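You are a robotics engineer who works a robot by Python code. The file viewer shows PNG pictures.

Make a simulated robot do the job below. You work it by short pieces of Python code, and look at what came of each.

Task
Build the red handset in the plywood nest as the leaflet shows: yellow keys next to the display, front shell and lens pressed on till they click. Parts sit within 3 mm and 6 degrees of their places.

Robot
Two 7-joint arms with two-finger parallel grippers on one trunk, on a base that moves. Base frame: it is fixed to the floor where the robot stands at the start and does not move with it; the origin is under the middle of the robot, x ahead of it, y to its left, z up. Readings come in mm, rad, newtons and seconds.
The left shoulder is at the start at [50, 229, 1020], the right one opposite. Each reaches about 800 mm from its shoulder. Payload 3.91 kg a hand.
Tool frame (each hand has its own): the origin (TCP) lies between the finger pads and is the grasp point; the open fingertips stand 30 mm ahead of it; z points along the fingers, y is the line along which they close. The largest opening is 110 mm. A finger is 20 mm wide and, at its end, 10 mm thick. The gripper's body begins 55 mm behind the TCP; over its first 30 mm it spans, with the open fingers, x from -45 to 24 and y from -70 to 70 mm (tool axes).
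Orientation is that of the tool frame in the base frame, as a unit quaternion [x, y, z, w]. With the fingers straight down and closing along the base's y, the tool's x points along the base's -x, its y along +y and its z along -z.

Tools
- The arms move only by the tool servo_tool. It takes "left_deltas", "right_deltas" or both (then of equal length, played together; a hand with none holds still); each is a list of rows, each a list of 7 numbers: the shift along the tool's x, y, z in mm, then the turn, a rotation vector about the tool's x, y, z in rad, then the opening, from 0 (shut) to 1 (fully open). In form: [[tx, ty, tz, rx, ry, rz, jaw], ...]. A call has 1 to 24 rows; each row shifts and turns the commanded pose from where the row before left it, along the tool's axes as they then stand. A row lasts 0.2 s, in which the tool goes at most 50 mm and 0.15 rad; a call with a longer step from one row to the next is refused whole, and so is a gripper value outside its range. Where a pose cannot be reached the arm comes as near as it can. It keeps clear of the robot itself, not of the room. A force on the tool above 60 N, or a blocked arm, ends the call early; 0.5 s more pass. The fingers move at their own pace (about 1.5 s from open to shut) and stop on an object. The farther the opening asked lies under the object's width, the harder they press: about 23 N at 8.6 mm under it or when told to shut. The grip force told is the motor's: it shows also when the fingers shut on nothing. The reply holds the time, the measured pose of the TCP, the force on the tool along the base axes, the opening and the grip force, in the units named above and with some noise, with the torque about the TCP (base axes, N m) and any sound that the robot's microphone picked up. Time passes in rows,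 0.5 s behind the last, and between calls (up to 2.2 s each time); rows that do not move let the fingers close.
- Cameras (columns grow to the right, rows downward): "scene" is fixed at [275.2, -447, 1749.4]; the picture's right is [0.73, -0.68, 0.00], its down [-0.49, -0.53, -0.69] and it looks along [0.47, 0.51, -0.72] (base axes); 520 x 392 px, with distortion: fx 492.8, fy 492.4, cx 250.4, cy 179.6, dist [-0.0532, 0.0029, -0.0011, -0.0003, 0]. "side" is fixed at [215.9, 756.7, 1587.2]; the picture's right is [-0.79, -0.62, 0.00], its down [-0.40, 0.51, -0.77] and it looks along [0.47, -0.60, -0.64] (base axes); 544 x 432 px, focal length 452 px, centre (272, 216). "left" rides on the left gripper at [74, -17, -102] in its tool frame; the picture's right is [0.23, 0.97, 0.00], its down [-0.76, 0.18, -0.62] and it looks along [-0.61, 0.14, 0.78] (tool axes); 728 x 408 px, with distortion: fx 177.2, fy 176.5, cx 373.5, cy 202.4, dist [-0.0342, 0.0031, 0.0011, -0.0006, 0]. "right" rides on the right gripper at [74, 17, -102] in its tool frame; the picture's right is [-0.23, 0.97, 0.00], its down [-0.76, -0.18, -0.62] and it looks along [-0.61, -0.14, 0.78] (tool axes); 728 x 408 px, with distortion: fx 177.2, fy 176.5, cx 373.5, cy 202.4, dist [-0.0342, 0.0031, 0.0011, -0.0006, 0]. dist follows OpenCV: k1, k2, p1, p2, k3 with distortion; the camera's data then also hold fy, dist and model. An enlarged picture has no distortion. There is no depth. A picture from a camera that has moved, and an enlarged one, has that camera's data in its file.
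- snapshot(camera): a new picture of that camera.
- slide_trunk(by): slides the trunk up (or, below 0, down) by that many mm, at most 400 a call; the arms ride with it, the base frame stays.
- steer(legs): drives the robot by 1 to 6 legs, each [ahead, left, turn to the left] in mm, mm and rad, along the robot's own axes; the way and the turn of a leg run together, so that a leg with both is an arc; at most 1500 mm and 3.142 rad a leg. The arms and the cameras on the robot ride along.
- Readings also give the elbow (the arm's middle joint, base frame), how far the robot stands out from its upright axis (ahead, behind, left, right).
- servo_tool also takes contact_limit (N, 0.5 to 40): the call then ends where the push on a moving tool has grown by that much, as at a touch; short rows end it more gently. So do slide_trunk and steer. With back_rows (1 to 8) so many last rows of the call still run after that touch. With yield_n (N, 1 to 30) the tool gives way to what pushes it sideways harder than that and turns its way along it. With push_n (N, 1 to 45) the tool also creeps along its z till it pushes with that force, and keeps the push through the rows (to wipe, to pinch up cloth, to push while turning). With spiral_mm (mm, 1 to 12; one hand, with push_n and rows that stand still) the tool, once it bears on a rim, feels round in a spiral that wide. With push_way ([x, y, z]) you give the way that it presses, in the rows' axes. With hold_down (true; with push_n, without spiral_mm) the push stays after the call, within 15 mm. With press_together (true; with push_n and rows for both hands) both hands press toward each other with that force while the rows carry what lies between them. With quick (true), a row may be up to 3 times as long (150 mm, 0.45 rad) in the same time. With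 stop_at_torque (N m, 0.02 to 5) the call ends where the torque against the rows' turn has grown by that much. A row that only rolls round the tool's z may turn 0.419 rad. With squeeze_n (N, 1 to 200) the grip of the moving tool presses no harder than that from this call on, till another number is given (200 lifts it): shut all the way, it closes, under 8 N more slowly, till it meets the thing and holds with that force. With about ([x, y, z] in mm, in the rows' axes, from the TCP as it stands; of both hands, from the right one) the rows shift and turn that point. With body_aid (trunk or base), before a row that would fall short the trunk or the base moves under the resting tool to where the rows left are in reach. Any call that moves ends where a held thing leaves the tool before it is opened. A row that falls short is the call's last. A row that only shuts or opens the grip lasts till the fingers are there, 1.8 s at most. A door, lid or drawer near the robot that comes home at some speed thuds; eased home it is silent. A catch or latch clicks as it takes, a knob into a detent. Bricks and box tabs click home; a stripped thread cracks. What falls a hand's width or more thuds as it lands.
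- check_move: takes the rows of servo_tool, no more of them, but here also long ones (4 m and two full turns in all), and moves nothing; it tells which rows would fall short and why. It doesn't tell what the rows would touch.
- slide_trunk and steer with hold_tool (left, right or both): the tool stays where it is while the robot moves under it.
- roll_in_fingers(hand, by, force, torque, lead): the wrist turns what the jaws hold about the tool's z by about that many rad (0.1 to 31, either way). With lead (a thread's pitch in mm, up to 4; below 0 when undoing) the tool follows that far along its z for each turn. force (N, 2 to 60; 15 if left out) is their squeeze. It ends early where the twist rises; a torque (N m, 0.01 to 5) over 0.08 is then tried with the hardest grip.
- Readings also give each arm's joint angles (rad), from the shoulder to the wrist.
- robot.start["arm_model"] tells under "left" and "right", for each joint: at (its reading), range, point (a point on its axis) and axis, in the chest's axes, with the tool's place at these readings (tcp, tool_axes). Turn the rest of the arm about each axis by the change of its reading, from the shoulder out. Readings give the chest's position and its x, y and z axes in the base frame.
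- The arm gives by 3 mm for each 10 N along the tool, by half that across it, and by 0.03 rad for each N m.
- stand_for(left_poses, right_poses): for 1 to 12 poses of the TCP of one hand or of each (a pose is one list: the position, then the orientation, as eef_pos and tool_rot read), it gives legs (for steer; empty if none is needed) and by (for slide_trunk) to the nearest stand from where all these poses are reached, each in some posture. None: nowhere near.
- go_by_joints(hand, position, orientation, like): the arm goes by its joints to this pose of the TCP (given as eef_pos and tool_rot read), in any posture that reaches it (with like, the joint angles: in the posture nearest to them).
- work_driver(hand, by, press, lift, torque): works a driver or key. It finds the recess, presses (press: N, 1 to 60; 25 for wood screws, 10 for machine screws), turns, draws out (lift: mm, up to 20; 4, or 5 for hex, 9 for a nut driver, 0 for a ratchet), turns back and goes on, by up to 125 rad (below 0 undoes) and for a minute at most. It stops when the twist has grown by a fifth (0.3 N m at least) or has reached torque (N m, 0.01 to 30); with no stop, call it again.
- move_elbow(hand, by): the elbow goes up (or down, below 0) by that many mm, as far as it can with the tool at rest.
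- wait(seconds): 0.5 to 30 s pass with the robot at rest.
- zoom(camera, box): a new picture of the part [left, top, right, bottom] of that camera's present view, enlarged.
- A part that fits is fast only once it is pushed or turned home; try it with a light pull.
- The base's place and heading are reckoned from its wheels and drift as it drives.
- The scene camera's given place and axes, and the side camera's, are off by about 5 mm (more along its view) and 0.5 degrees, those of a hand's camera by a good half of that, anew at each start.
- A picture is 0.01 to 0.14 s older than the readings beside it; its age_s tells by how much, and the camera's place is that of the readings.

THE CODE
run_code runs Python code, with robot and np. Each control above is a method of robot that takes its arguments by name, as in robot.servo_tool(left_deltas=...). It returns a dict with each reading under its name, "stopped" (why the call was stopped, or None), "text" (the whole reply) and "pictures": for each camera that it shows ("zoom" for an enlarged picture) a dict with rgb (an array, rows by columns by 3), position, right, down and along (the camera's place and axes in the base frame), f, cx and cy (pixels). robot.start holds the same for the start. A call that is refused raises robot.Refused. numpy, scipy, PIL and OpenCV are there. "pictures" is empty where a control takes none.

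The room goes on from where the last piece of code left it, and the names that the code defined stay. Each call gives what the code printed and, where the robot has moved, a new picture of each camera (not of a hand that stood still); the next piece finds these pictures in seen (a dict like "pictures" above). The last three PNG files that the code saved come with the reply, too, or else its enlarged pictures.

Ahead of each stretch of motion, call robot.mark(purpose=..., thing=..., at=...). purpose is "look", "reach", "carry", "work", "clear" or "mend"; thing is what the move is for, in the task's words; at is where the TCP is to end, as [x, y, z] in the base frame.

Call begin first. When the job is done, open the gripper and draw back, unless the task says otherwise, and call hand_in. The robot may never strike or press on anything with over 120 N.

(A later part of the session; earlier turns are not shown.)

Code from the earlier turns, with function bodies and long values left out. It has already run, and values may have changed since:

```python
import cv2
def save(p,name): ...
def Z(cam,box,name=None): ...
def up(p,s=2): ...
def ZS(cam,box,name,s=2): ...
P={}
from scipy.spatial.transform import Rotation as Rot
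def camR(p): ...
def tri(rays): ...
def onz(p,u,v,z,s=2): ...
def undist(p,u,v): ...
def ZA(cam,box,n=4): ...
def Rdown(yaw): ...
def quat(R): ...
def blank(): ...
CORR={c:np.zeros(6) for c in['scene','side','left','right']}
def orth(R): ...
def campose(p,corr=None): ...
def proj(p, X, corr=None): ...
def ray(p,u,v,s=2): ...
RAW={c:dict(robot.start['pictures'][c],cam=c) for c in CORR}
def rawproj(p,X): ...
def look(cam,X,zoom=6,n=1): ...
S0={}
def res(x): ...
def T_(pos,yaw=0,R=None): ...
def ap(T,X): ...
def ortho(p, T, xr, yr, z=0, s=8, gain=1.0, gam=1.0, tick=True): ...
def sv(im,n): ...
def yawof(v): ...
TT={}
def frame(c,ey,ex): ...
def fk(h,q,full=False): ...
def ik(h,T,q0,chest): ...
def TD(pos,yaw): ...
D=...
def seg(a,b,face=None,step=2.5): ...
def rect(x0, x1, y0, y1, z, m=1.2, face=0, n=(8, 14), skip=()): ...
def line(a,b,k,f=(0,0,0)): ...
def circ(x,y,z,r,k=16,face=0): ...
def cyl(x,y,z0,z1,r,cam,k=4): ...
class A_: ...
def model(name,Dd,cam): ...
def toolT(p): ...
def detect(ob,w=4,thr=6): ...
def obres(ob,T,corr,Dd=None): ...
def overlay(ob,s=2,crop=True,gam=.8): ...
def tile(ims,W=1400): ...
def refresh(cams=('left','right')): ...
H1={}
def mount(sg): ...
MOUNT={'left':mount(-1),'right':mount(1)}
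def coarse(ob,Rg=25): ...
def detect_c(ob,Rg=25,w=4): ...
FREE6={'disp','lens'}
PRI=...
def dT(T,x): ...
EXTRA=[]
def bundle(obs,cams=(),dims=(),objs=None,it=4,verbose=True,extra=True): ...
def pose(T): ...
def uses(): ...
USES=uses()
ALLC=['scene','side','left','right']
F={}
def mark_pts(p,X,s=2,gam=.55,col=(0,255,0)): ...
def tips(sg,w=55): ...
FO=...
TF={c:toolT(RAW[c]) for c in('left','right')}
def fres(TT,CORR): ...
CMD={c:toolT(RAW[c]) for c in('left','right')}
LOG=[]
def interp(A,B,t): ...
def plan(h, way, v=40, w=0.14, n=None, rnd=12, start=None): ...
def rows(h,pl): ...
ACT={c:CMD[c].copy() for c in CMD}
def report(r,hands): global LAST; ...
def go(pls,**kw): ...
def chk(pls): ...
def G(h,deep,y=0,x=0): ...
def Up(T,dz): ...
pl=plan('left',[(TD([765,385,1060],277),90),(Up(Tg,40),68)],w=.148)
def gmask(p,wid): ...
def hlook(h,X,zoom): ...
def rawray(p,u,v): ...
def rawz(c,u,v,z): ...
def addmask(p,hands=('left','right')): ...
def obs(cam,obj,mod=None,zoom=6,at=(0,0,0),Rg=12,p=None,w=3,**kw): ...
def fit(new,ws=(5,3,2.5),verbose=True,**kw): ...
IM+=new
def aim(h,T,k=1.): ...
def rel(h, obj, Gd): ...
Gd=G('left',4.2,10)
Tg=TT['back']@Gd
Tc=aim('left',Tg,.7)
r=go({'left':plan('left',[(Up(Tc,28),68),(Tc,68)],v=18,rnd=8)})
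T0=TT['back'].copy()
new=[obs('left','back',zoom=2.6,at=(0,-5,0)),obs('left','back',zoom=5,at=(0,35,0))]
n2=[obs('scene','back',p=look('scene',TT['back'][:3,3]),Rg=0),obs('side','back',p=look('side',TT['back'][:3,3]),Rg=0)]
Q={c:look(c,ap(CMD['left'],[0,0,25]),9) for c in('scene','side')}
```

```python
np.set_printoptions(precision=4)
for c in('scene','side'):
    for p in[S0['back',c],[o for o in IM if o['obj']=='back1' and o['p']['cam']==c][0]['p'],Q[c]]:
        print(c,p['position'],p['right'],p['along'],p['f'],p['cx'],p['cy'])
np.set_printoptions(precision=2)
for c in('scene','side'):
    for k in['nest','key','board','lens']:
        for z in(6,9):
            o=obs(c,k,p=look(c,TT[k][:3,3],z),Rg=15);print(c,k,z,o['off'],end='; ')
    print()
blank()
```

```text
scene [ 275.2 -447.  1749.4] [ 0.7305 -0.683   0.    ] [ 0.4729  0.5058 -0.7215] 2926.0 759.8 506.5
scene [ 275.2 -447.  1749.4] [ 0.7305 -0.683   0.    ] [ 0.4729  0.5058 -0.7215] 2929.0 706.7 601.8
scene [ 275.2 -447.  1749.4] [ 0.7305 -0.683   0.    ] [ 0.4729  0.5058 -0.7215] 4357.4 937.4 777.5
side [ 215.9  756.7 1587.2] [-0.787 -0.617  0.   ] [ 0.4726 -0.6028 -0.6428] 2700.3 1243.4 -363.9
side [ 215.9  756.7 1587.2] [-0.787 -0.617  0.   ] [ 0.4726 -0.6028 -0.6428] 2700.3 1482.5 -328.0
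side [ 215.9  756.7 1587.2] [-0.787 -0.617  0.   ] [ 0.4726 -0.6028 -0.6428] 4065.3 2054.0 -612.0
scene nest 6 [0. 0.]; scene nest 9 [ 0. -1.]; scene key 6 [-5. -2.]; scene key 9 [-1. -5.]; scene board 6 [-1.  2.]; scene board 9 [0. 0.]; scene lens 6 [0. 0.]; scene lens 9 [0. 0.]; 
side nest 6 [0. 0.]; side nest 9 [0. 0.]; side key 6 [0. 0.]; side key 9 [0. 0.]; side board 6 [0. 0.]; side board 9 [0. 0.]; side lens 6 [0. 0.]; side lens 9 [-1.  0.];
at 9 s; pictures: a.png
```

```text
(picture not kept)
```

```python
MEAN={c:np.zeros(6) for c in ALLC};STOPT={};CUR={};STOPINFO={}
def campose(p,corr=None):
    corr=corr or CORR;c=corr[p['cam']]
    if 'R0' not in p: p['R0']=orth(camR(p))
    if p.get('stop'):
        T=dT(STOPT[p['stop']],corr[p['stop']])@MOUNT[p['cam']];o,R=T[:3,3],T[:3,:3]
    else: o,R=np.array(p['position'],float),p['R0']
    return o+R@c[:3],R@Rot.from_rotvec(c[3:]).as_matrix()
def diffT(A,B): return np.r_[A[:3,3]-B[:3,3],Rot.from_matrix(A[:3,:3]@B[:3,:3].T).as_rotvec()]
def deg(e): return np.r_[e[:3],np.degrees(e[3:])]
def newstop(h,Tcam,pos,q,Tcmd):
    k=h[0].upper()+str(len(STOPT));Tr=T_(pos,R=Rot.from_quat(q).as_matrix())
    STOPT[k]=dT(Tcam,(diffT(Tr,Tcam))/2);CORR[k]=np.zeros(6);PRI[k]=np.array([.9,.9,.5,.002,.002,.002]);CUR[h]=k;STOPINFO[k]=dict(cam=Tcam,read=Tr,cmd=Tcmd.copy());return k
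def est(k,corr=None): return dT(STOPT[k],(corr or CORR)[k])
def bundle(obs,cams=(),dims=(),objs=None,it=4,verbose=True,extra=None):
    objs=sorted({o['obj'] for o in obs}) if objs is None else list(objs)
    if extra is None: extra=EXTRA if 'scene' in cams else []
    ix={};n=0
    for c in cams: ix['c',c]=np.arange(n,n+6);n+=6
    for k in objs: m=6 if k in FREE6 else 4;ix['o',k]=np.arange(n,n+m);n+=m
    for k in dims: ix['d',k]=np.array([n]);n+=1
    e6=np.array([1e-3]*3+[1e-6]*3);D0=dict(D)
    for _ in range(it):
        Hs=np.zeros((n,n));g=np.zeros(n)
        for ob in obs:
            if len(ob['idx'])==0: ob['rms']=0;continue
            ob['X']=model(ob['model'],D,ob['cl'])[ob['idx'],:3]
            T=TT[ob['obj']];r0=obres(ob,T,CORR);cols=[];J=[]
            for c in(ob['p']['cam'],ob['p'].get('stop')):
              if c in cams:
                for i in range(6):
                    cc=CORR[c].copy();cc[i]+=e6[i];J.append((obres(ob,T,dict(CORR,**{c:cc}))-r0)/e6[i]);cols.append(ix['c',c][i])
            if ob['obj'] in objs:
                I=ix['o',ob['obj']]
                for i in range(len(I)):
                    x=np.zeros(len(I));x[i]=e6[i];J.append((obres(ob,dT(T,x),CORR)-r0)/e6[i]);cols.append(I[i])
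            for k in dims:
                if k in USES[ob['model']]:
                    J.append((obres(ob,T,CORR,dict(D,**{k:D[k]+1e-3}))-r0)/1e-3);cols.append(ix['d',k][0])
            ob['rms']=np.median(np.abs(r0))*1.48*ob['sig']*ob['mmpx']
            if not cols: continue
            J=np.array(J).T;w=1/(1+(r0/1.5)**2)*min(1,30/len(r0));Hs[np.ix_(cols,cols)]+=J.T@(J*w[:,None]);g[cols]+=J.T@(w*r0)
        for fn in extra:
            r0=fn(TT,CORR);J=np.zeros((len(r0),n))
            for (t,k),I in ix.items():
                for i in range(len(I)):
                    if t=='c': cc=CORR[k].copy();cc[i]+=e6[i];J[:,I[i]]=(fn(TT,dict(CORR,**{k:cc}))-r0)/e6[i]
                    if t=='o': x=np.zeros(len(I));x[i]=e6[i];J[:,I[i]]=(fn(dict(TT,**{k:dT(TT[k],x)}),CORR)-r0)/e6[i]
            Hs+=J.T@J;g+=J.T@r0
        for (t,k),I in ix.items():
            if t=='c': Hs[I,I]+=1/PRI[k]**2;g[I]+=CORR[k]/PRI[k]**2
            if t=='d': Hs[I,I]+=1/.4**2;g[I]+=(D[k]-D0[k])/.4**2
            if t=='o': Hs[I,I]+=np.array([1e-3]*3+[1.]*3)[:len(I)]
        dx=-np.linalg.solve(Hs,g)
        for (t,k),I in ix.items():
            if t=='c': CORR[k]=CORR[k]+dx[I]
            if t=='o':
                if k.startswith('spk'): dx[I[-1]]=0
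                TT[k]=dT(TT[k],dx[I])
            if t=='d': D[k]=float(D[k]+dx[I][0])
    sd=np.sqrt(np.diag(np.linalg.inv(Hs)))
    for h in CUR: ACT[h]=est(CUR[h])
    if verbose:
        for c in cams: print(c,deg(CORR[c]),'sd',deg(sd[ix['c',c]]))
        for k in objs: print(k,pose(TT[k]),'sd',deg(sd[ix['o',k]]),'rms',np.array([o['rms'] for o in obs if o['obj']==k]))
        if not objs: print('rms',np.array([o['rms'] for o in obs]))
_look=look
def look(cam,X,zoom=6,n=1):
    p=_look(cam,X,zoom,n)
    if cam in CUR: p['stop']=CUR[cam]
    return p
def report(r,hands):
    global LAST;LAST=r;LOG.append({k:v for k,v in r.items() if k!='pictures'})
    refresh(hands)
    for h in hands:
        k=newstop(h,toolT(RAW[h]),r[h+'_eef_pos'],r[h+'_tool_rot'],CMD[h]);ACT[h]=est(k);RAW[h]['stop']=k
        print(k,'at',ACT[h][:3,3],'cam-cmd',deg(diffT(STOPINFO[k]['cam'],CMD[h])),'read-cmd',deg(diffT(STOPINFO[k]['read'],CMD[h])),'\n   F',r[h+'_ft_force'],'M',r[h+'_torque'],'grip',r[h+'_grip_width'],r[h+'_finger_force'])
    known=('time_s','left_','right_','trunk travel','robot x','stands out','chest','left joints allow','right joints allow')
    ex=[l for l in r['text'].split('\n') if not l.startswith(known) or 'mean' in l]
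    if ex or r['stopped']: print('  >>',r['stopped'],ex)
kL=newstop('left',TF['left'],[677.7,243.5,1144.6],[-0.001,1,0,0.001],TF['left']);kR=newstop('right',TF['right'],[685.1,-83.7,1189.0],[-0.001,1,0,0],TF['right'])
K0={'left':kL,'right':kR}
for (k,c),p in H1.items(): p['stop']=K0[c]
for (h,c,sg),p in F.items():
    if c==h: p['stop']=K0[h]
def fres(TT,CORR): return np.concatenate([(proj(F[h,c,sg],ap(est(K0[h],CORR),[sx*9.8,sg*55.1,30]),CORR)-[u,v])/2. for h,c,sg,sx,u,v in FO])
EXTRA[0]=fres
b1=[o for o in IM if o['obj']=='back1']
k=newstop('left',toolT(b1[0]['p']),LOG[0]['left_eef_pos'],LOG[0]['left_tool_rot'],pl[-1][0])
for o in b1[:2]: o['p']['stop']=k
k3=newstop('left',toolT(RAW['left']),LOG[1]['left_eef_pos'],LOG[1]['left_tool_rot'],CMD['left'])
for o in new: o['p']['stop']=k3;o['obj']='back1'
n2=[obs(c,'back1',Rg=12) for c in('scene','side')];print([o['off'] for o in n2])
for o in b1[2:]: print(detect_c(o,12,3))
IM+=new+n2
FO2=[('scene',-1,-1,310,375),('scene',-1,1,383,315),('side',1,1,695,235),('side',1,-1,828,288)]
EXTRA.append(lambda TT,CORR: np.concatenate([(proj(Q[c],ap(est(k3,CORR),[sx*9.8,sg*34,30]),CORR)-[u/2,v/2])/2. for c,sg,sx,u,v in FO2]))
def full(it=4,verbose=True): bundle(IM,cams=ALLC+sorted({o['p']['stop'] for o in IM if o['p'].get('stop')}),dims=list(D),it=it,verbose=verbose)
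full(8,False)
for o in IM: detect(o,2.5)
full(4)
print(EXTRA[2](TT,CORR)*2)
def stops(ks):
    for k in ks: print(k,*[(n,deg(diffT(STOPINFO[k][n],est(k)))) for n in('cam','read','cmd')])
stops(STOPT);blank()
```

```text
Traceback (most recent call last):
  File "code22", line 20, in obs
    if Rg: ob['off']=detect_c(ob,Rg,w)
                     ~~~~~~~~^^^^^^^^^
  File "code17", line 20, in detect_c
    off=coarse(ob,Rg);p=ob['p'];p['cx']+=off[0];p['cy']+=off[1]
  File "code17", line 7, in coarse
    p=ob['p'];T=TT[ob['obj']];cl=ap(np.linalg.inv(T),campose(p)[0]);M=model(ob['model'],D,cl);v=cl-M[:,:3];v/=np.linalg.norm(v,axis=1)[:,None]
                                                                      ~~~~~^^^^^^^^^^^^^^^^^^
  File "code16", line 64, in model
    return np.vstack(o)
           ~~~~~~~~~^^^
ValueError: need at least one array to concatenate
at 9 s; pictures: 154_zoom.png
```

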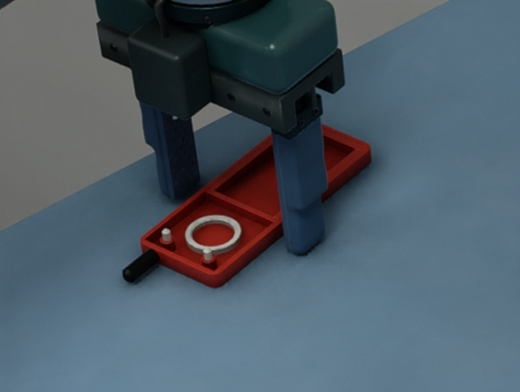

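```python
def addmask(p,hands=('left','right')):
    H,W=p['rgb'].shape[:2];m=np.zeros((H,W),np.uint8)
    for h in hands:
        T=ACT[h];wid=LAST[h+'_grip_width']
        bx=[((-10.8,10.8),(sg*(wid/2-.5),sg*(wid/2+11.5)),(0,30.6)) for sg in(1,-1)]+[((-11.5,11.5),(sg*(wid/2-.8),sg*(wid/2+16)),(-60,6)) for sg in(1,-1)]+[((-24,24),(-72,72),(-100,-54)),((-46,-20),(-18,18),(-100,-54))]
        if p['cam']!=h: bx+=[((-40,40),(-40,40),(-240,-100)),((58,98),(MOUNT[h][1,3]-22,MOUNT[h][1,3]+22),(-135,-90))]
        for b in bx:
            c=ap(T,np.array([[x,y,z] for x in b[0] for y in b[1] for z in b[2]]));o,R=campose(p)
            if ((c-o)@R)[:,2].min()<5: continue
            cv2.fillConvexPoly(m,cv2.convexHull(np.round(np.clip(proj(p,c),-3e4,3e4)).astype(np.int32)),1)
    p['mask']=cv2.dilate(m,np.ones((5,5),np.uint8))>0;return p
n2=[obs(c,'back1','back',Rg=12) for c in('scene','side')];print([o['off'] for o in n2])
for o in b1[2:]: o['p']['mask']=None;print(detect_c(o,12,3))
IM+=new+n2
FO2=[('scene',-1,-1,310,375),('scene',-1,1,383,315),('side',1,1,695,235),('side',1,-1,828,288)]
EXTRA.append(lambda TT,CORR: np.concatenate([(proj(Q[c],ap(est(k3,CORR),[sx*9.8,sg*34,30]),CORR)-[u/2,v/2])/2. for c,sg,sx,u,v in FO2]))
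def full(it=4,verbose=True): bundle(IM,cams=ALLC+sorted({o['p']['stop'] for o in IM if o['p'].get('stop')}),dims=list(D),it=it,verbose=verbose)
full(8,False)
for o in IM: detect(o,2.5)
full(4)
print(EXTRA[2](TT,CORR)*2)
def stops(ks):
    for k in ks: print(k,*[f"{n} {deg(diffT(STOPINFO[k][n],est(k)))}" for n in('cam','read','cmd')])
stops(STOPT);blank()
```

```text
[array([-1., -2.]), array([-8.,  4.])]
[-4.  2.]
[12.  5.]
scene [ 1.36 -5.66  3.63  0.52 -0.28 -0.28] sd [1.27 0.85 1.08 0.04 0.05 0.06]
side [-1.75  0.16  5.59  0.02 -0.16 -0.12] sd [1.16 0.84 0.91 0.04 0.06 0.05]
left [ 0.47  2.06  2.84  0.29 -0.06  0.06] sd [0.31 0.29 0.23 0.1  0.1  0.08]
right [-1.18  0.29  1.19 -0.22 -0.18 -0.15] sd [0.34 0.32 0.27 0.11 0.11 0.09]
L0 [-0.08 -0.36  0.12  0.05  0.12  0.27] sd [0.51 0.5  0.32 0.09 0.09 0.07]
L2 [-0.24  0.46 -0.12 -0.01 -0.02 -0.16] sd [0.55 0.52 0.34 0.11 0.11 0.07]
L3 [ 0.58 -0.57 -0.07 -0.01  0.04 -0.1 ] sd [0.56 0.54 0.32 0.11 0.1  0.07]
R1 [-0.47  0.39  0.05 -0.05 -0.03  0.02] sd [0.66 0.59 0.37 0.1  0.1  0.09]
back0 [842.38 512.25 856.92   0.     0.   104.07] sd [0.54 0.51 0.38 0.09] rms [0.17 0.09 0.19]
back1 [900.16 550.26 856.97   0.     0.   103.6 ] sd [0.57 0.54 0.38 0.09] rms [0.1  0.06 0.25 0.62 0.09 0.08 1.13 0.54]
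batt [ 836.2  -145.09  870.07    0.      0.      2.62] sd [0.74 0.61 0.44 0.1 ] rms [0.1  0.11 0.04 0.1 ]
board [828.37 -29.66 866.41   0.     0.     0.83] sd [0.64 0.53 0.39 0.08] rms [0.12 0.11 0.11 0.08]
disp [ 829.34 -209.38  867.93  -25.62   -0.84   -1.12] sd [0.8  0.65 0.44 0.14 0.27 0.19] rms [0.05 0.08 0.09 0.08]
front [768.4  364.41 858.83   0.     0.    10.55] sd [0.47 0.47 0.35 0.08] rms [0.06 0.04 0.05 0.06]
key [587.99 468.76 859.13   0.     0.    70.88] sd [0.54 0.54 0.45 0.11] rms [0.1  0.04 0.07]
lens [ 831.46 -343.5   869.59    0.02   -0.06    5.92] sd [0.94 0.74 0.48 0.15 0.25 0.18] rms [0.12 0.14 0.13]
nest [677.78  23.07 862.69   0.     0.     0.81] sd [0.59 0.54 0.38 0.08] rms [0.04 0.12 0.08 0.07]
spk [ 840.23 -269.24  860.39    0.      0.    -25.78] sd [ 0.87  0.69  0.47 57.07] rms [0.06 0.18]
[ 3.23 -0.18  4.67 -0.7   2.7  -2.44  3.19 -1.9 ]
L0 cam [-0.53 -0.47 -0.15 -0.07 -0.13 -0.25] read [ 0.7   1.19 -0.1  -0.03 -0.12 -0.29] cmd [-0.53 -0.47 -0.15 -0.07 -0.13 -0.25]
R1 cam [ 1.25 -1.27 -0.31  0.05  0.04  0.05] read [-0.3   0.49  0.22  0.04  0.02 -0.09] cmd [ 1.25 -1.27 -0.31  0.05  0.04  0.05]
L2 cam [ 0.64 -0.18  0.5   0.03 -0.03  0.11] read [-0.16 -0.73 -0.27 -0.    0.08  0.21] cmd [ 0.41  0.68  1.09  0.04 -0.26  0.29]
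L3 cam [-1.45 -0.4  -0.3  -0.02 -0.09  0.09] read [0.29 1.54 0.43 0.04 0.01 0.1 ] cmd [ 0.43 -0.01  0.48 -0.29 -0.2  -0.12]
at 9 s; pictures: a.png
```

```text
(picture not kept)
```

```python
sv(tile([ortho(o['p'],TT['back1'],(-34,34),(-66,70),s=5,gam=.6) for o in[b1[2],b1[3],n2[0],n2[1],b1[0],new[0]]]),'a.png')
for o in[b1[2],b1[3],n2[0],n2[1]]: print(o['p']['f'],o['p']['cx'],o['p']['cy'],len(o['idx']))
```

```text
2929.0 706.7 601.8 53
2700.3 1482.5 -328.0 17
2929.0 700.8 595.9 94
2700.3 1476.6 -322.0 13
at 9 s; pictures: a.png
```

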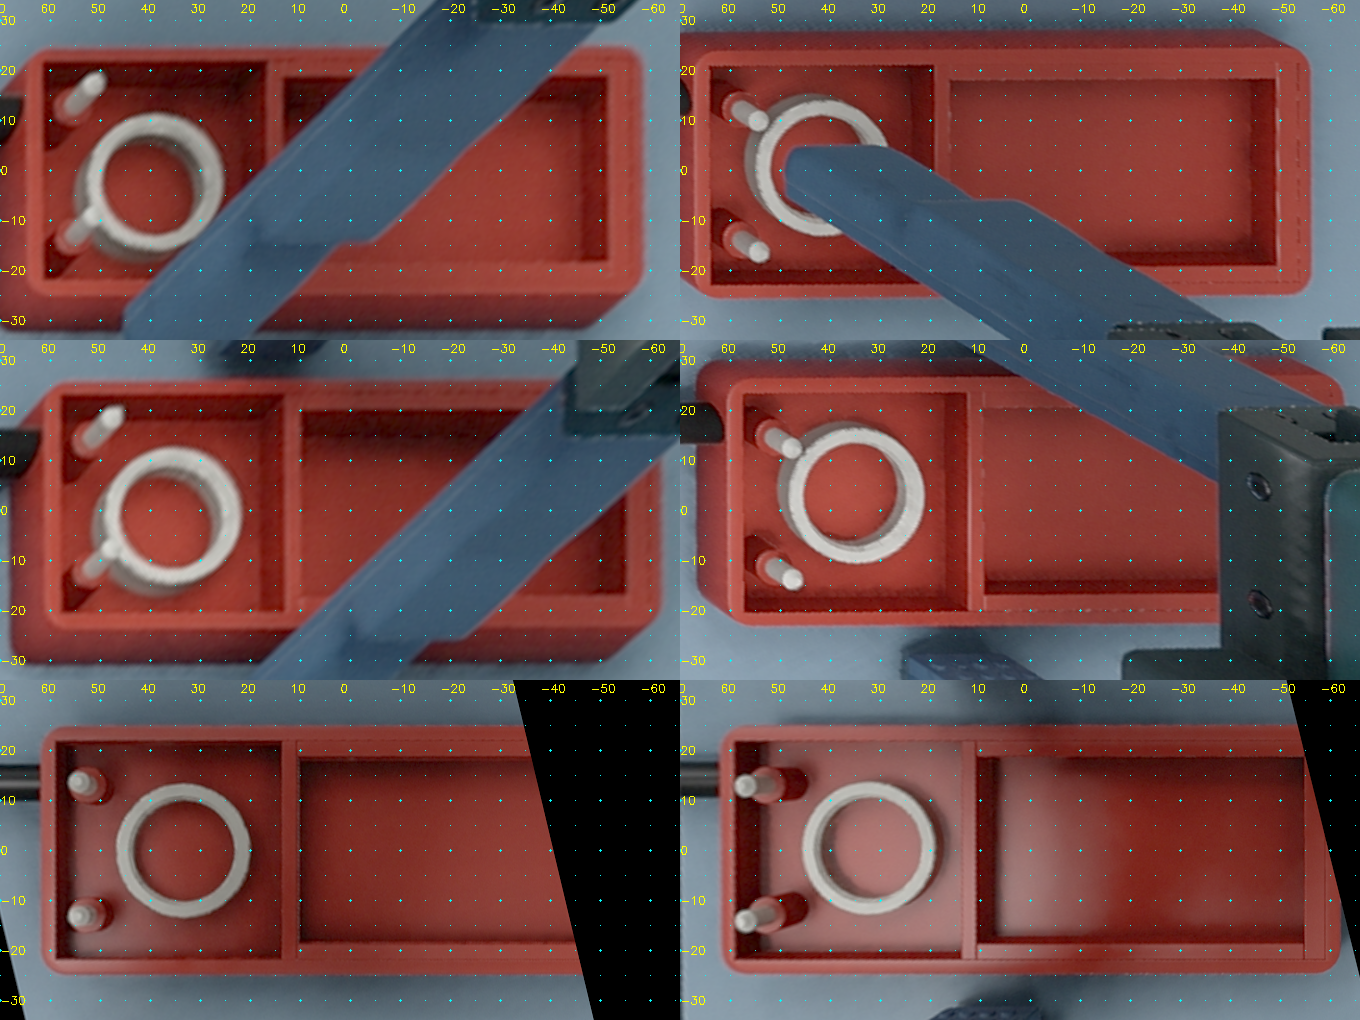

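```python
print([(o['p']['cam'],o['p']['age_s']) for o in b1+new+n2])
IM=[o for o in IM if not any(o is b for b in b1)]
n2[1]['p']['mask']=None;n2[1]['sel']=lambda X:(X[:,1]>-5)|((X[:,0]<0)&(X[:,1]>-32))
print(detect_c(n2[1],12,3),len(n2[1]['idx']))
full(8,False)
for o in IM: detect(o,2.5)
full(4)
print(EXTRA[2](TT,CORR)*2,EXTRA[0](TT,CORR)*2);stops(STOPT);blank()
```

```text
[('left', 0.03), ('left', 0.03), ('scene', 0.061), ('side', 0.087), ('left', 0.04), ('left', 0.04), ('scene', 0.039), ('side', 0.064)]
[-6.  2.] 95
scene [ 0.11 -4.04  5.18  0.62 -0.21 -0.34] sd [1.29 0.86 1.1  0.04 0.06 0.06]
side [-1.33  1.33  8.    0.11 -0.18 -0.06] sd [1.24 0.85 0.99 0.04 0.07 0.05]
left [-0.16  1.71  2.82  0.21  0.08 -0.05] sd [0.32 0.3  0.23 0.1  0.1  0.08]
right [-1.19  0.19  1.19 -0.28 -0.18 -0.14] sd [0.35 0.32 0.27 0.11 0.11 0.09]
L0 [-0.17 -0.28  0.03 -0.01  0.1   0.09] sd [0.55 0.54 0.33 0.09 0.1  0.08]
L3 [ 0.59 -0.42  0.14 -0.03  0.01 -0.04] sd [0.69 0.65 0.39 0.11 0.1  0.08]
R1 [-0.58  0.61 -0.15 -0.05 -0.05  0.03] sd [0.67 0.61 0.37 0.1  0.1  0.09]
back0 [842.16 511.25 857.94   0.     0.   104.09] sd [0.67 0.61 0.43 0.09] rms [0.07 0.05 0.19]
back1 [900.63 551.06 857.93   0.     0.   103.86] sd [0.71 0.65 0.43 0.1 ] rms [0.08 0.06 0.1  0.08]
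batt [ 836.09 -144.7   870.91    0.      0.      2.61] sd [0.76 0.65 0.47 0.1 ] rms [0.11 0.11 0.04 0.1 ]
board [828.28 -29.59 867.22   0.     0.     0.82] sd [0.66 0.58 0.43 0.09] rms [0.11 0.1  0.11 0.08]
disp [ 829.24 -208.87  868.76  -25.61   -0.96   -1.11] sd [0.82 0.68 0.47 0.14 0.27 0.19] rms [0.05 0.09 0.09 0.09]
front [768.43 363.79 859.62   0.     0.    10.56] sd [0.56 0.55 0.4  0.09] rms [0.09 0.07 0.05 0.07]
key [588.48 467.95 859.51   0.     0.    70.89] sd [0.63 0.62 0.49 0.12] rms [0.12 0.03 0.07]
lens [ 831.34 -342.78  870.39   -0.05   -0.15    5.9 ] sd [0.96 0.77 0.51 0.15 0.25 0.18] rms [0.09 0.13 0.1 ]
nest [678.    23.14 863.22   0.     0.     0.8 ] sd [0.62 0.57 0.42 0.08] rms [0.04 0.09 0.07 0.06]
spk [ 840.09 -268.62  861.27    0.      0.    -25.78] sd [ 0.89  0.72  0.5  57.29] rms [0.05 0.18]
[ 1.83  0.23  3.29 -0.25 -2.15  2.31 -1.45  2.81] [ 1.88 -1.49  2.17  1.87 -0.87 -0.27 -2.06  0.91  0.02 -1.92  1.74 -0.13 -0.73  0.09 -1.31  0.21 -1.43 -1.21  0.78 -0.79 -1.22 -3.6   0.5   0.06
 -1.11 -0.28  1.41 -0.64 -0.36 -2.55 -0.24 -1.19]
L0 cam [-0.44 -0.55 -0.05 -0.01 -0.1  -0.08] read [ 0.78  1.12 -0.    0.03 -0.09 -0.11] cmd [-0.44 -0.55 -0.05 -0.01 -0.1  -0.08]
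R1 cam [ 1.35 -1.49 -0.12  0.05  0.05  0.04] read [-0.19  0.26  0.41  0.04  0.04 -0.1 ] cmd [ 1.35 -1.49 -0.12  0.05  0.05  0.04]
L2 cam [ 0.64 -0.18  0.5   0.03 -0.03  0.11] read [-0.16 -0.73 -0.27 -0.    0.08  0.21] cmd [ 0.41  0.68  1.09  0.04 -0.26  0.29]
L3 cam [-1.46 -0.55 -0.51  0.   -0.05  0.04] read [0.28 1.38 0.23 0.06 0.04 0.05] cmd [ 0.42 -0.17  0.28 -0.27 -0.17 -0.18]
at 9 s; pictures: a.png
```

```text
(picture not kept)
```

```python
def newstop(h,Tcam,pos,q,Tcmd,free=True):
    k=h[0].upper()+str(len(STOPT));Tr=T_(pos,R=Rot.from_quat(q).as_matrix());T=dT(Tcam,(diffT(Tr,Tcam))/2)
    if np.linalg.norm(T[:2,3]-Tcmd[:2,3])<2.5: T[:2,3]=(T[:2,3]+Tcmd[:2,3])/2
    STOPT[k]=T;CORR[k]=np.zeros(6);PRI[k]=np.array([.7,.7,.4,.0013,.0013,.0015]);CUR[h]=k;STOPINFO[k]=dict(cam=Tcam,read=Tr,cmd=Tcmd.copy());return k
TT['back']=TT['back1'].copy();print(rel('left','back',Gd))
def grip(h,op,n=1,**kw): return go({h:[(CMD[h],op/110)]*n},**kw)
r=grip('left',0)
new=[obs('left','back',zoom=2.6,at=(0,-8,0)),obs('left','back',zoom=5,at=(0,35,0)),obs('scene','back')]
print([o['off'] for o in new]);fit(new,cams=[CUR['left']]);print(rel('left','back',Gd))
sv(tile([overlay(o,1,False) for o in new[:2]],1460),'a.png')
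```

```text
[ 0.66  1.18 -1.76 -0.07 -0.28  0.57]
L4 at [889.91 549.32 882.16] cam-cmd [-0.35  0.43 -0.03 -0.1  -0.2   0.15] read-cmd [-0.14  1.45 -0.15  0.04 -0.29  0.22] 
   F [0.2, 0.3, 0.3] M [0.0, -0.02, 0.01] grip 49.7 23.0
  >> None ['left_mean force: [0.02, -0.08, 0.31]', 'right_mean force: [0.1, 0.21, -0.17]']
[array([-2., -1.]), array([-4., -2.]), array([-2., -1.])]
L4 [-0.47 -0.18 -0.11 -0.02  0.01  0.  ] sd [0.25 0.38 0.32 0.07 0.06 0.07]
back [900.38 551.83 858.01   0.     0.   103.85] sd [0.22 0.37 0.32 0.08] rms [0.1  0.06 0.11]
[ 0.01  1.27 -1.76 -0.38  0.13  0.6 ]
at 11 s; pictures: scene, left, side, a.png
```

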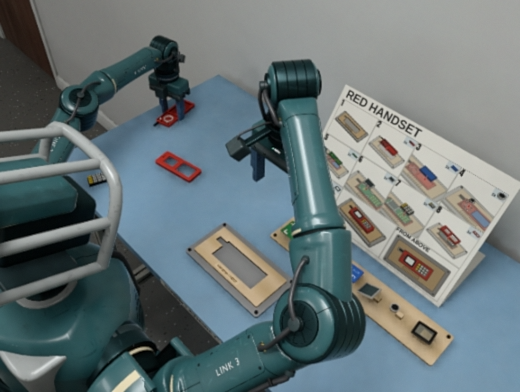

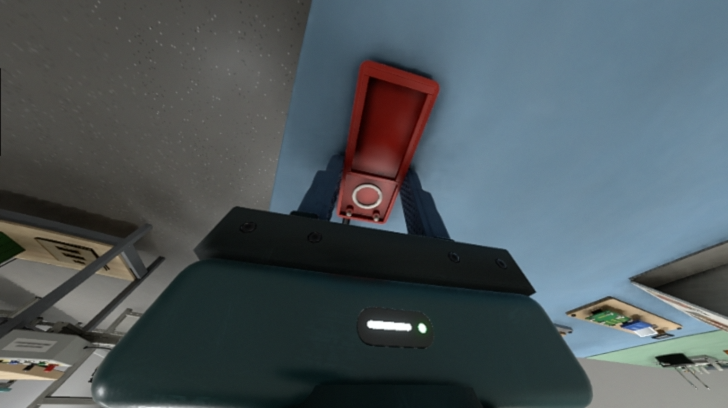

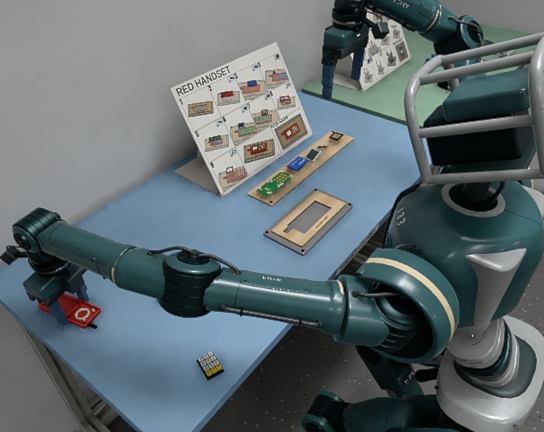

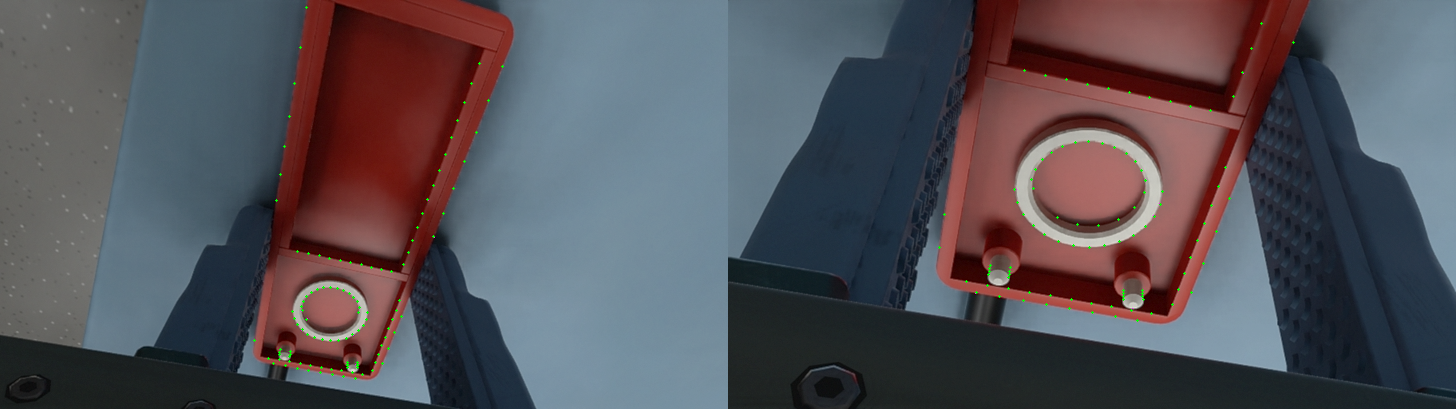

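```python
HELD={}
def hold(h,obj): HELD[h]=(obj,np.linalg.inv(ACT[h])@TT[obj])
def carried(h): TT[HELD[h][0]]=ACT[h]@HELD[h][1]
hold('left','back')
Tb=TT['batt']@G('right',3)
robot.mark(purpose='reach',thing='battery',at=Up(Tb,40)[:3,3].tolist())
r=go({'right':plan('right',[(Up(Tb,40),52)],v=35)})
Tp=TT['nest']@T_([0,0,4.0])@np.linalg.inv(HELD['left'][1]);print(pose(Tp))
robot.mark(purpose='carry',thing='back shell',at=Tp[:3,3].tolist())
A=Up(CMD['left'],55);A[:2,3]+=[-12,-12]
pl=plan('left',[(A,None),(Up(Tp,60),None),(Up(Tp,22),None)],v=40);print(len(pl))
r=go({'left':pl});carried('left')
FREE6.add('back')
nb=[obs('left','back',zoom=2.6,at=(0,-8,0)),obs('left','back',zoom=5,at=(0,35,0)),obs('scene','back'),obs('side','back')]
sv(tile([overlay(o,1,False) for o in nb],1460),'a.png');print([o['off'] for o in nb])
```

```text
R5 at [ 835.48 -144.84  937.75] cam-cmd [-0.73 -0.45 -0.32  0.03  0.13 -0.07] read-cmd [-1.69 -0.1  -0.01  0.08  0.08 -0.18] 
   F [-0.5, 0.1, -0.5] M [0.0, -0.01, -0.05] grip 51.6 0.0
[677.85  34.41 891.26 179.87  -0.38 -88.6 ]
17
L6 at [678.71  35.32 915.11] cam-cmd [ 1.48  2.14  1.77 -0.18  0.01  0.02] read-cmd [ 1.95  1.49  1.94 -0.19  0.12  0.06] 
   F [-0.6, 0.1, 0.1] M [0.03, -0.03, -0.01] grip 49.7 22.5
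[array([0., 0.]), array([0., 0.]), array([ 3., -5.]), array([-6., -1.])]
at 17 s; pictures: scene, right, left, side, a.png
```

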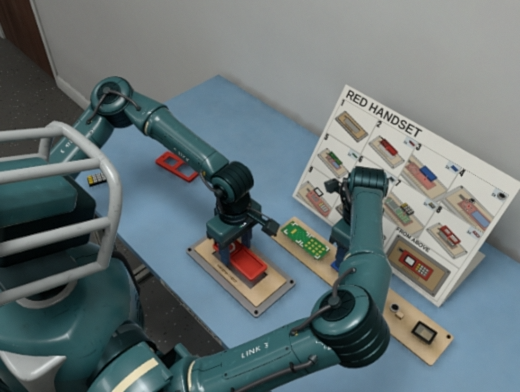

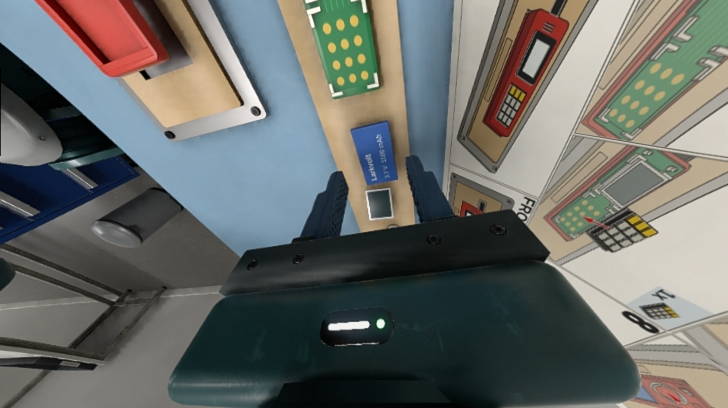

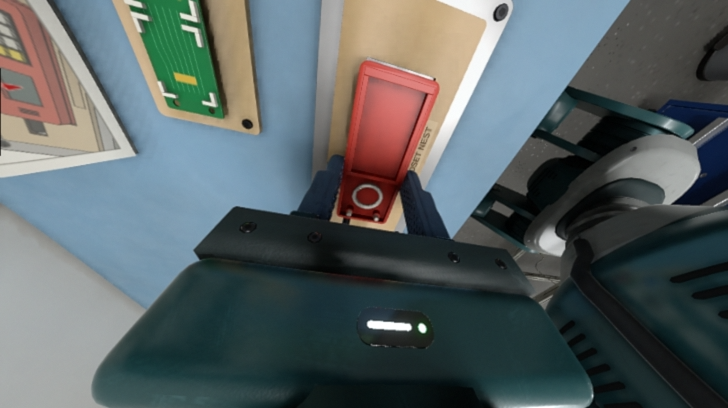

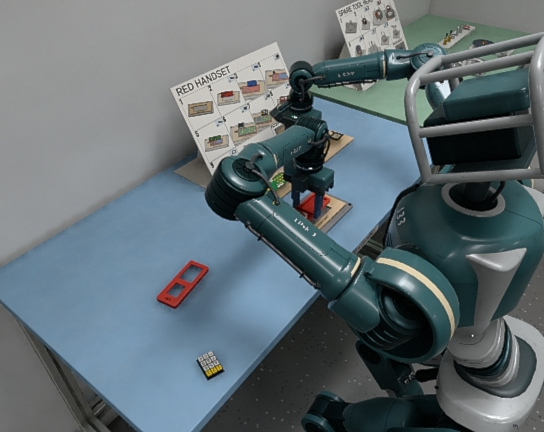

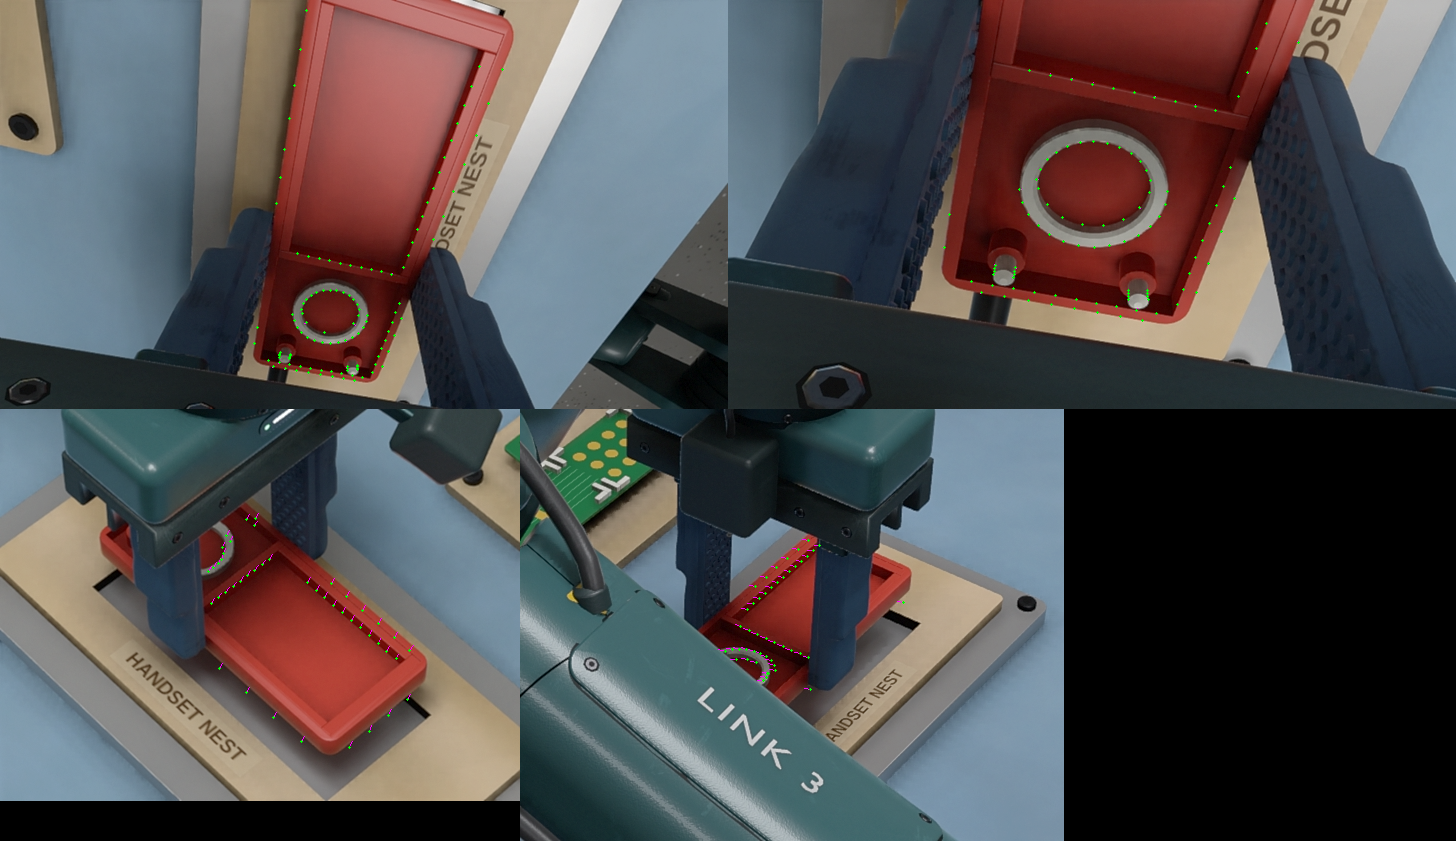

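```python
old={h:toolT(RAW[h]) for h in CUR};refresh()
for h in CUR: print(h,deg(diffT(toolT(RAW[h]),old[h])));RAW[h]['stop']=CUR[h]
print(LAST['chest position'],LAST['chest axes'],LAST['robot x, y, heading'],LAST['right_eef_pos'],LAST['left_joint angles'])
Ti=np.linalg.inv(TT['nest'])
for a,b in[((406,70),(99,561)),((146,256),(486,760)),((640,722),(995,262)),((903,495),(629,103))]:
    print(ap(Ti,tri([ray(P['s_nest'],*a),ray(P['d_nest'],*b)])[0]))
z=TT['nest'][2,3]
print(ap(Ti,onz(P['s_nest'],630,283,z)),ap(Ti,onz(P['s_nest'],290,166,z)),ap(Ti,onz(P['s_nest'],410,464,z)),ap(Ti,onz(P['s_nest'],755,585,z)))
sv(tile([ortho(P[k],TT['nest'],(-66,66),(-125,130),s=4) for k in('s_nest','d_nest')]),'a.png')
```

```text
left [0. 0. 0. 0. 0. 0.]
right [-1.69  1.45  0.06  0.11  0.01  0.17]
[298.7, 69.4, 1020.7] [[1.0, 0.0032, 0.0], [-0.0032, 1.0, 0.0002], [0.0, -0.0002, 1.0]] [299.6, 67.2, 0.006] [834.3, -144.8, 938.3] [2.023, 0.162, -1.787, 1.709, -1.136, 1.377, -0.094]
[ 51.96 106.84  -3.75]
[-51.88 106.74  -3.85]
[ -51.91 -106.58   -3.85]
[  51.84 -106.64   -3.62]
[44.63 -2.22  0.  ] [ -0.51 100.54   0.  ] [-44.45  -4.54   0.  ] [ -1.04 -99.75   0.  ]
at 17 s; pictures: a.png
```

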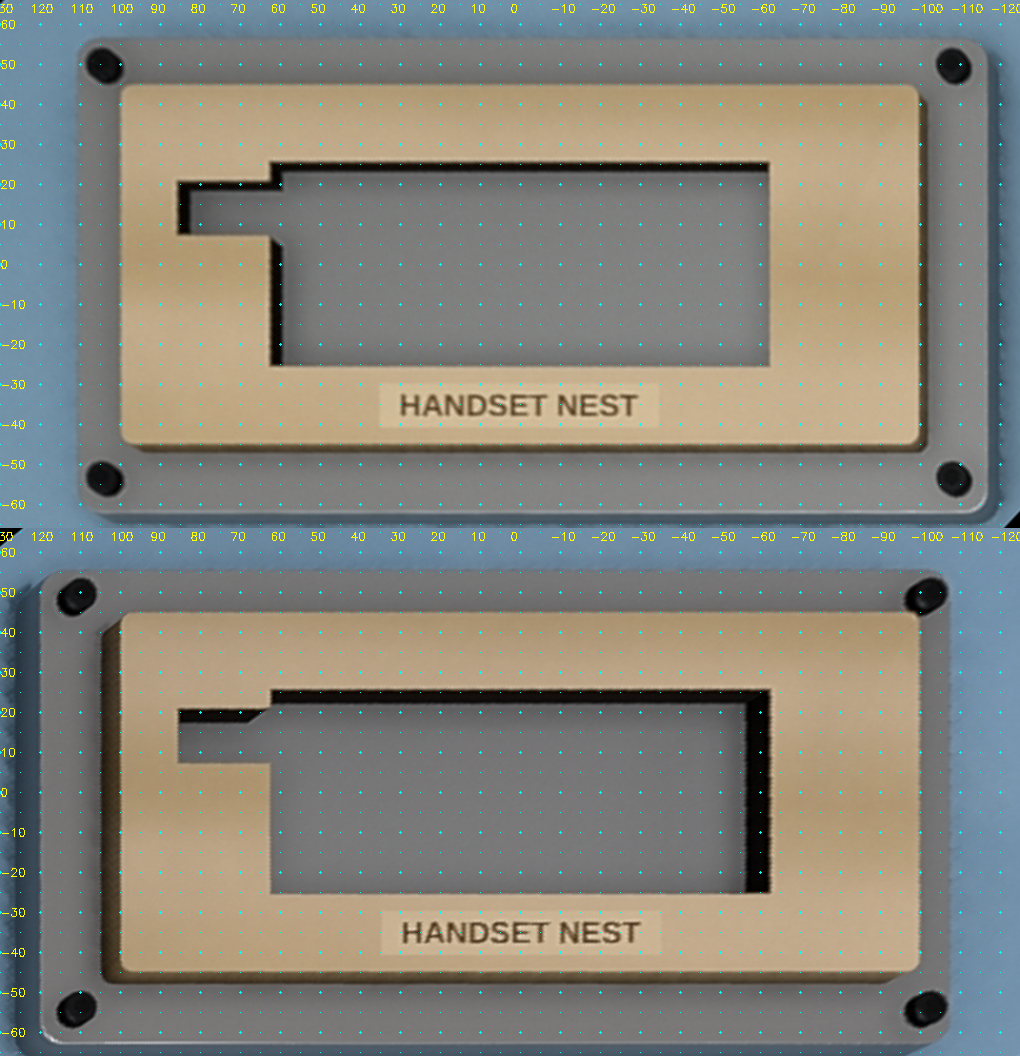

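```python
D.update(pw=44.9,pL=100,sx=51.9,sy=106.7,sz=3.7,sr=4.1)
_model=model
def model(name,Dd,cam):
    d=A_(Dd)
    if name=='ply':
        o=rect(-d.pw,d.pw,-d.pL,d.pL,-.1,m=5,face=-1,n=(16,36))+rect(-d.pw,d.pw,-d.pL,d.pL,-d.nd,m=5,face=1,n=(6,12))
        for a in(1,-1):
            for b in(1,-1): o+=circ(a*d.sx,b*d.sy,-d.sz,d.sr,16,-1)+circ(a*d.sx,b*d.sy,-d.nd,d.sr,16,1)
        return np.vstack(o)
    return _model(name,Dd,cam)
def uses(ms):
    U={}
    for m in ms:
        c=np.array([100.,50,300]);b=model(m,D,c);U[m]={k for k in D if np.abs(model(m,dict(D,**{k:D[k]+.01}),c)-b).max()>1e-9}
    return U
USES.update(uses(['ply']))
BOX={'back':((-25.5,25.5),(-62.5,62.5),(-10,0)),'front':((-25.5,25.5),(-62.5,62.5),(-11.5,0)),'board':((-21.3,21.3),(-58,58),(-2,2.6)),'batt':((-18.3,18.3),(-32.3,32.3),(-5.6,0)),'disp':((-16.3,16.3),(-20.3,20.3),(-5.6,0)),'spk':((-10,10),(-10,10),(-6,0)),'lens':((-17.3,17.3),(-21.4,21.4),(-5.5,0)),'key':((-17,17),(-24,24),(-12.5,0))}
def boxmask(p,obj,box=None):
    b=box or BOX[obj];c=ap(TT[obj],np.array([[x,y,z] for x in b[0] for y in b[1] for z in b[2]]));m=np.zeros(p['rgb'].shape[:2],np.uint8)
    cv2.fillConvexPoly(m,cv2.convexHull(np.round(np.clip(proj(p,c),-3e4,3e4)).astype(np.int32)),1);m=cv2.dilate(m,np.ones((7,7),np.uint8))>0
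    q=dict(p);q['mask']=m if p.get('mask') is None else m|p['mask'];return q
def hob(cam,obj,mod=None,zoom=6,at=(0,0,0),hide=(),**kw):
    p=addmask(look(cam,ap(TT[obj],at),zoom))
    for k in hide: p=boxmask(p,k)
    return obs(cam,obj,mod,p=p,**kw)
IM+=[obs(c,'nest','ply',p=S0[k,c],Rg=0) for k in('nestT','nestB') for c in('scene','side')]+[obs(c,'nest','ply',p=H1['nest',c],Rg=0) for c in('left','right')]
nl=[hob('left','nest','ply',2.6,(-10,-25,0),['back']),hob('left','board',None,3.3,(0,20,0))]
nr=[hob('right','nest','ply',2.8,(30,-80,0),['back']),hob('right','board',None,4,(0,-30,0)),hob('right','batt',None,5),hob('right','disp',None,6)]
print([o['off'] for o in nl+nr])
nb[3]['sel']=lambda X:X[:,1]<28
detect_c(nb[3],10,3)
TT['backH']=TT['back'].copy();FREE6.add('backH')
for o in nb:o['obj']='backH'
IM+=nl+nr+nb
full(6,False)
for o in IM: detect(o,2.5)
full(4);stops([CUR['left'],CUR['right']])
TT['back']=TT['backH'].copy()
def relp(a,b): return pose(np.linalg.inv(TT[b])@TT[a])
print('shell in nest',relp('back','nest'),'in hand',rel('left','back',Gd))
sv(tile([overlay(o,1,False) for o in nl+nr[:2]],1460),'a.png')
```

```text
[array([ 8., -5.]), array([12.,  0.]), array([5., 4.]), array([ 4., 12.]), array([1., 6.]), array([0., 5.])]
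scene [ 0.43 -3.07  3.79  0.62 -0.23 -0.28] sd [0.93 0.59 0.86 0.03 0.05 0.05]
side [-0.93  1.02  7.38  0.08 -0.15 -0.03] sd [1.04 0.56 0.88 0.02 0.05 0.04]
left [-0.38  1.83  2.54  0.24  0.14  0.  ] sd [0.24 0.23 0.21 0.07 0.07 0.07]
right [-1.43  0.22  0.94 -0.29 -0.11 -0.16] sd [0.24 0.24 0.24 0.07 0.07 0.07]
L0 [-0.64 -0.81 -0.17 -0.05  0.07  0.06] sd [0.44 0.41 0.27 0.06 0.08 0.06]
L3 [ 0.55 -0.73 -0.02 -0.04  0.07 -0.06] sd [0.63 0.55 0.3  0.11 0.1  0.08]
L6 [ 1.28  0.    0.15 -0.05  0.02  0.  ] sd [0.38 0.39 0.25 0.06 0.06 0.06]
R1 [-1.19 -0.28 -0.4  -0.06  0.01 -0.07] sd [0.45 0.42 0.3  0.07 0.07 0.06]
R5 [-0.58  1.08  0.24 -0.02  0.01  0.07] sd [0.46 0.42 0.26 0.06 0.06 0.06]
back0 [841.8  510.88 857.57   0.     0.   104.05] sd [0.59 0.51 0.32 0.08] rms [0.05 0.06 0.2 ]
back1 [900.32 550.69 857.57   0.     0.   103.83] sd [0.63 0.54 0.32 0.09] rms [0.09 0.09 0.1  0.07]
backH [680.04  24.12 890.92  -0.12   0.     0.8 ] sd [0.37 0.38 0.28 0.1  0.18 0.07] rms [0.12 0.04 0.07 0.06]
batt [ 835.28 -145.69  870.26    0.      0.      2.55] sd [0.45 0.42 0.31 0.08] rms [0.11 0.12 0.05 0.07 0.02]
board [827.63 -30.49 866.63   0.     0.     0.78] sd [0.39 0.38 0.29 0.07] rms [0.12 0.11 0.13 0.09 0.06 0.08]
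disp [ 828.41 -209.91  868.15  -25.61   -0.8    -1.27] sd [0.49 0.44 0.3  0.13 0.18 0.14] rms [0.07 0.11 0.11 0.09 0.05]
front [767.93 363.36 859.29   0.     0.    10.5 ] sd [0.47 0.43 0.3  0.07] rms [0.08 0.06 0.05 0.06]
key [587.89 467.75 859.27   0.     0.    70.84] sd [0.56 0.5  0.38 0.11] rms [0.11 0.03 0.07]
lens [ 830.44 -343.97  869.71   -0.03   -0.11    5.85] sd [0.59 0.51 0.32 0.15 0.24 0.17] rms [0.08 0.14 0.09]
nest [677.18  22.44 862.8    0.     0.     0.75] sd [0.38 0.38 0.29 0.06] rms [0.07 0.14 0.07 0.05 0.07 0.04 0.1  0.08 0.05 0.07 0.05 0.12]
spk [ 839.23 -269.72  860.62    0.      0.    -25.78] sd [ 0.53  0.47  0.31 57.3 ] rms [0.06 0.17]
L6 cam [-0.65  1.23 -0.23  0.05 -0.08 -0.02] read [-0.19  0.58 -0.06  0.05  0.03  0.02] cmd [-2.13 -0.91 -2.    0.24 -0.09 -0.04]
R5 cam [ 0.46 -1.39 -0.39 -0.01  0.02 -0.02] read [-0.5  -1.04 -0.09  0.04 -0.04 -0.13] cmd [ 1.19 -0.94 -0.07 -0.04 -0.12  0.05]
shell in nest [ 2.88  1.64 28.12 -0.12  0.    0.05] in hand [ 0.1   1.15 -1.44 -0.49  0.22  0.64]
at 17 s; pictures: a.png
```

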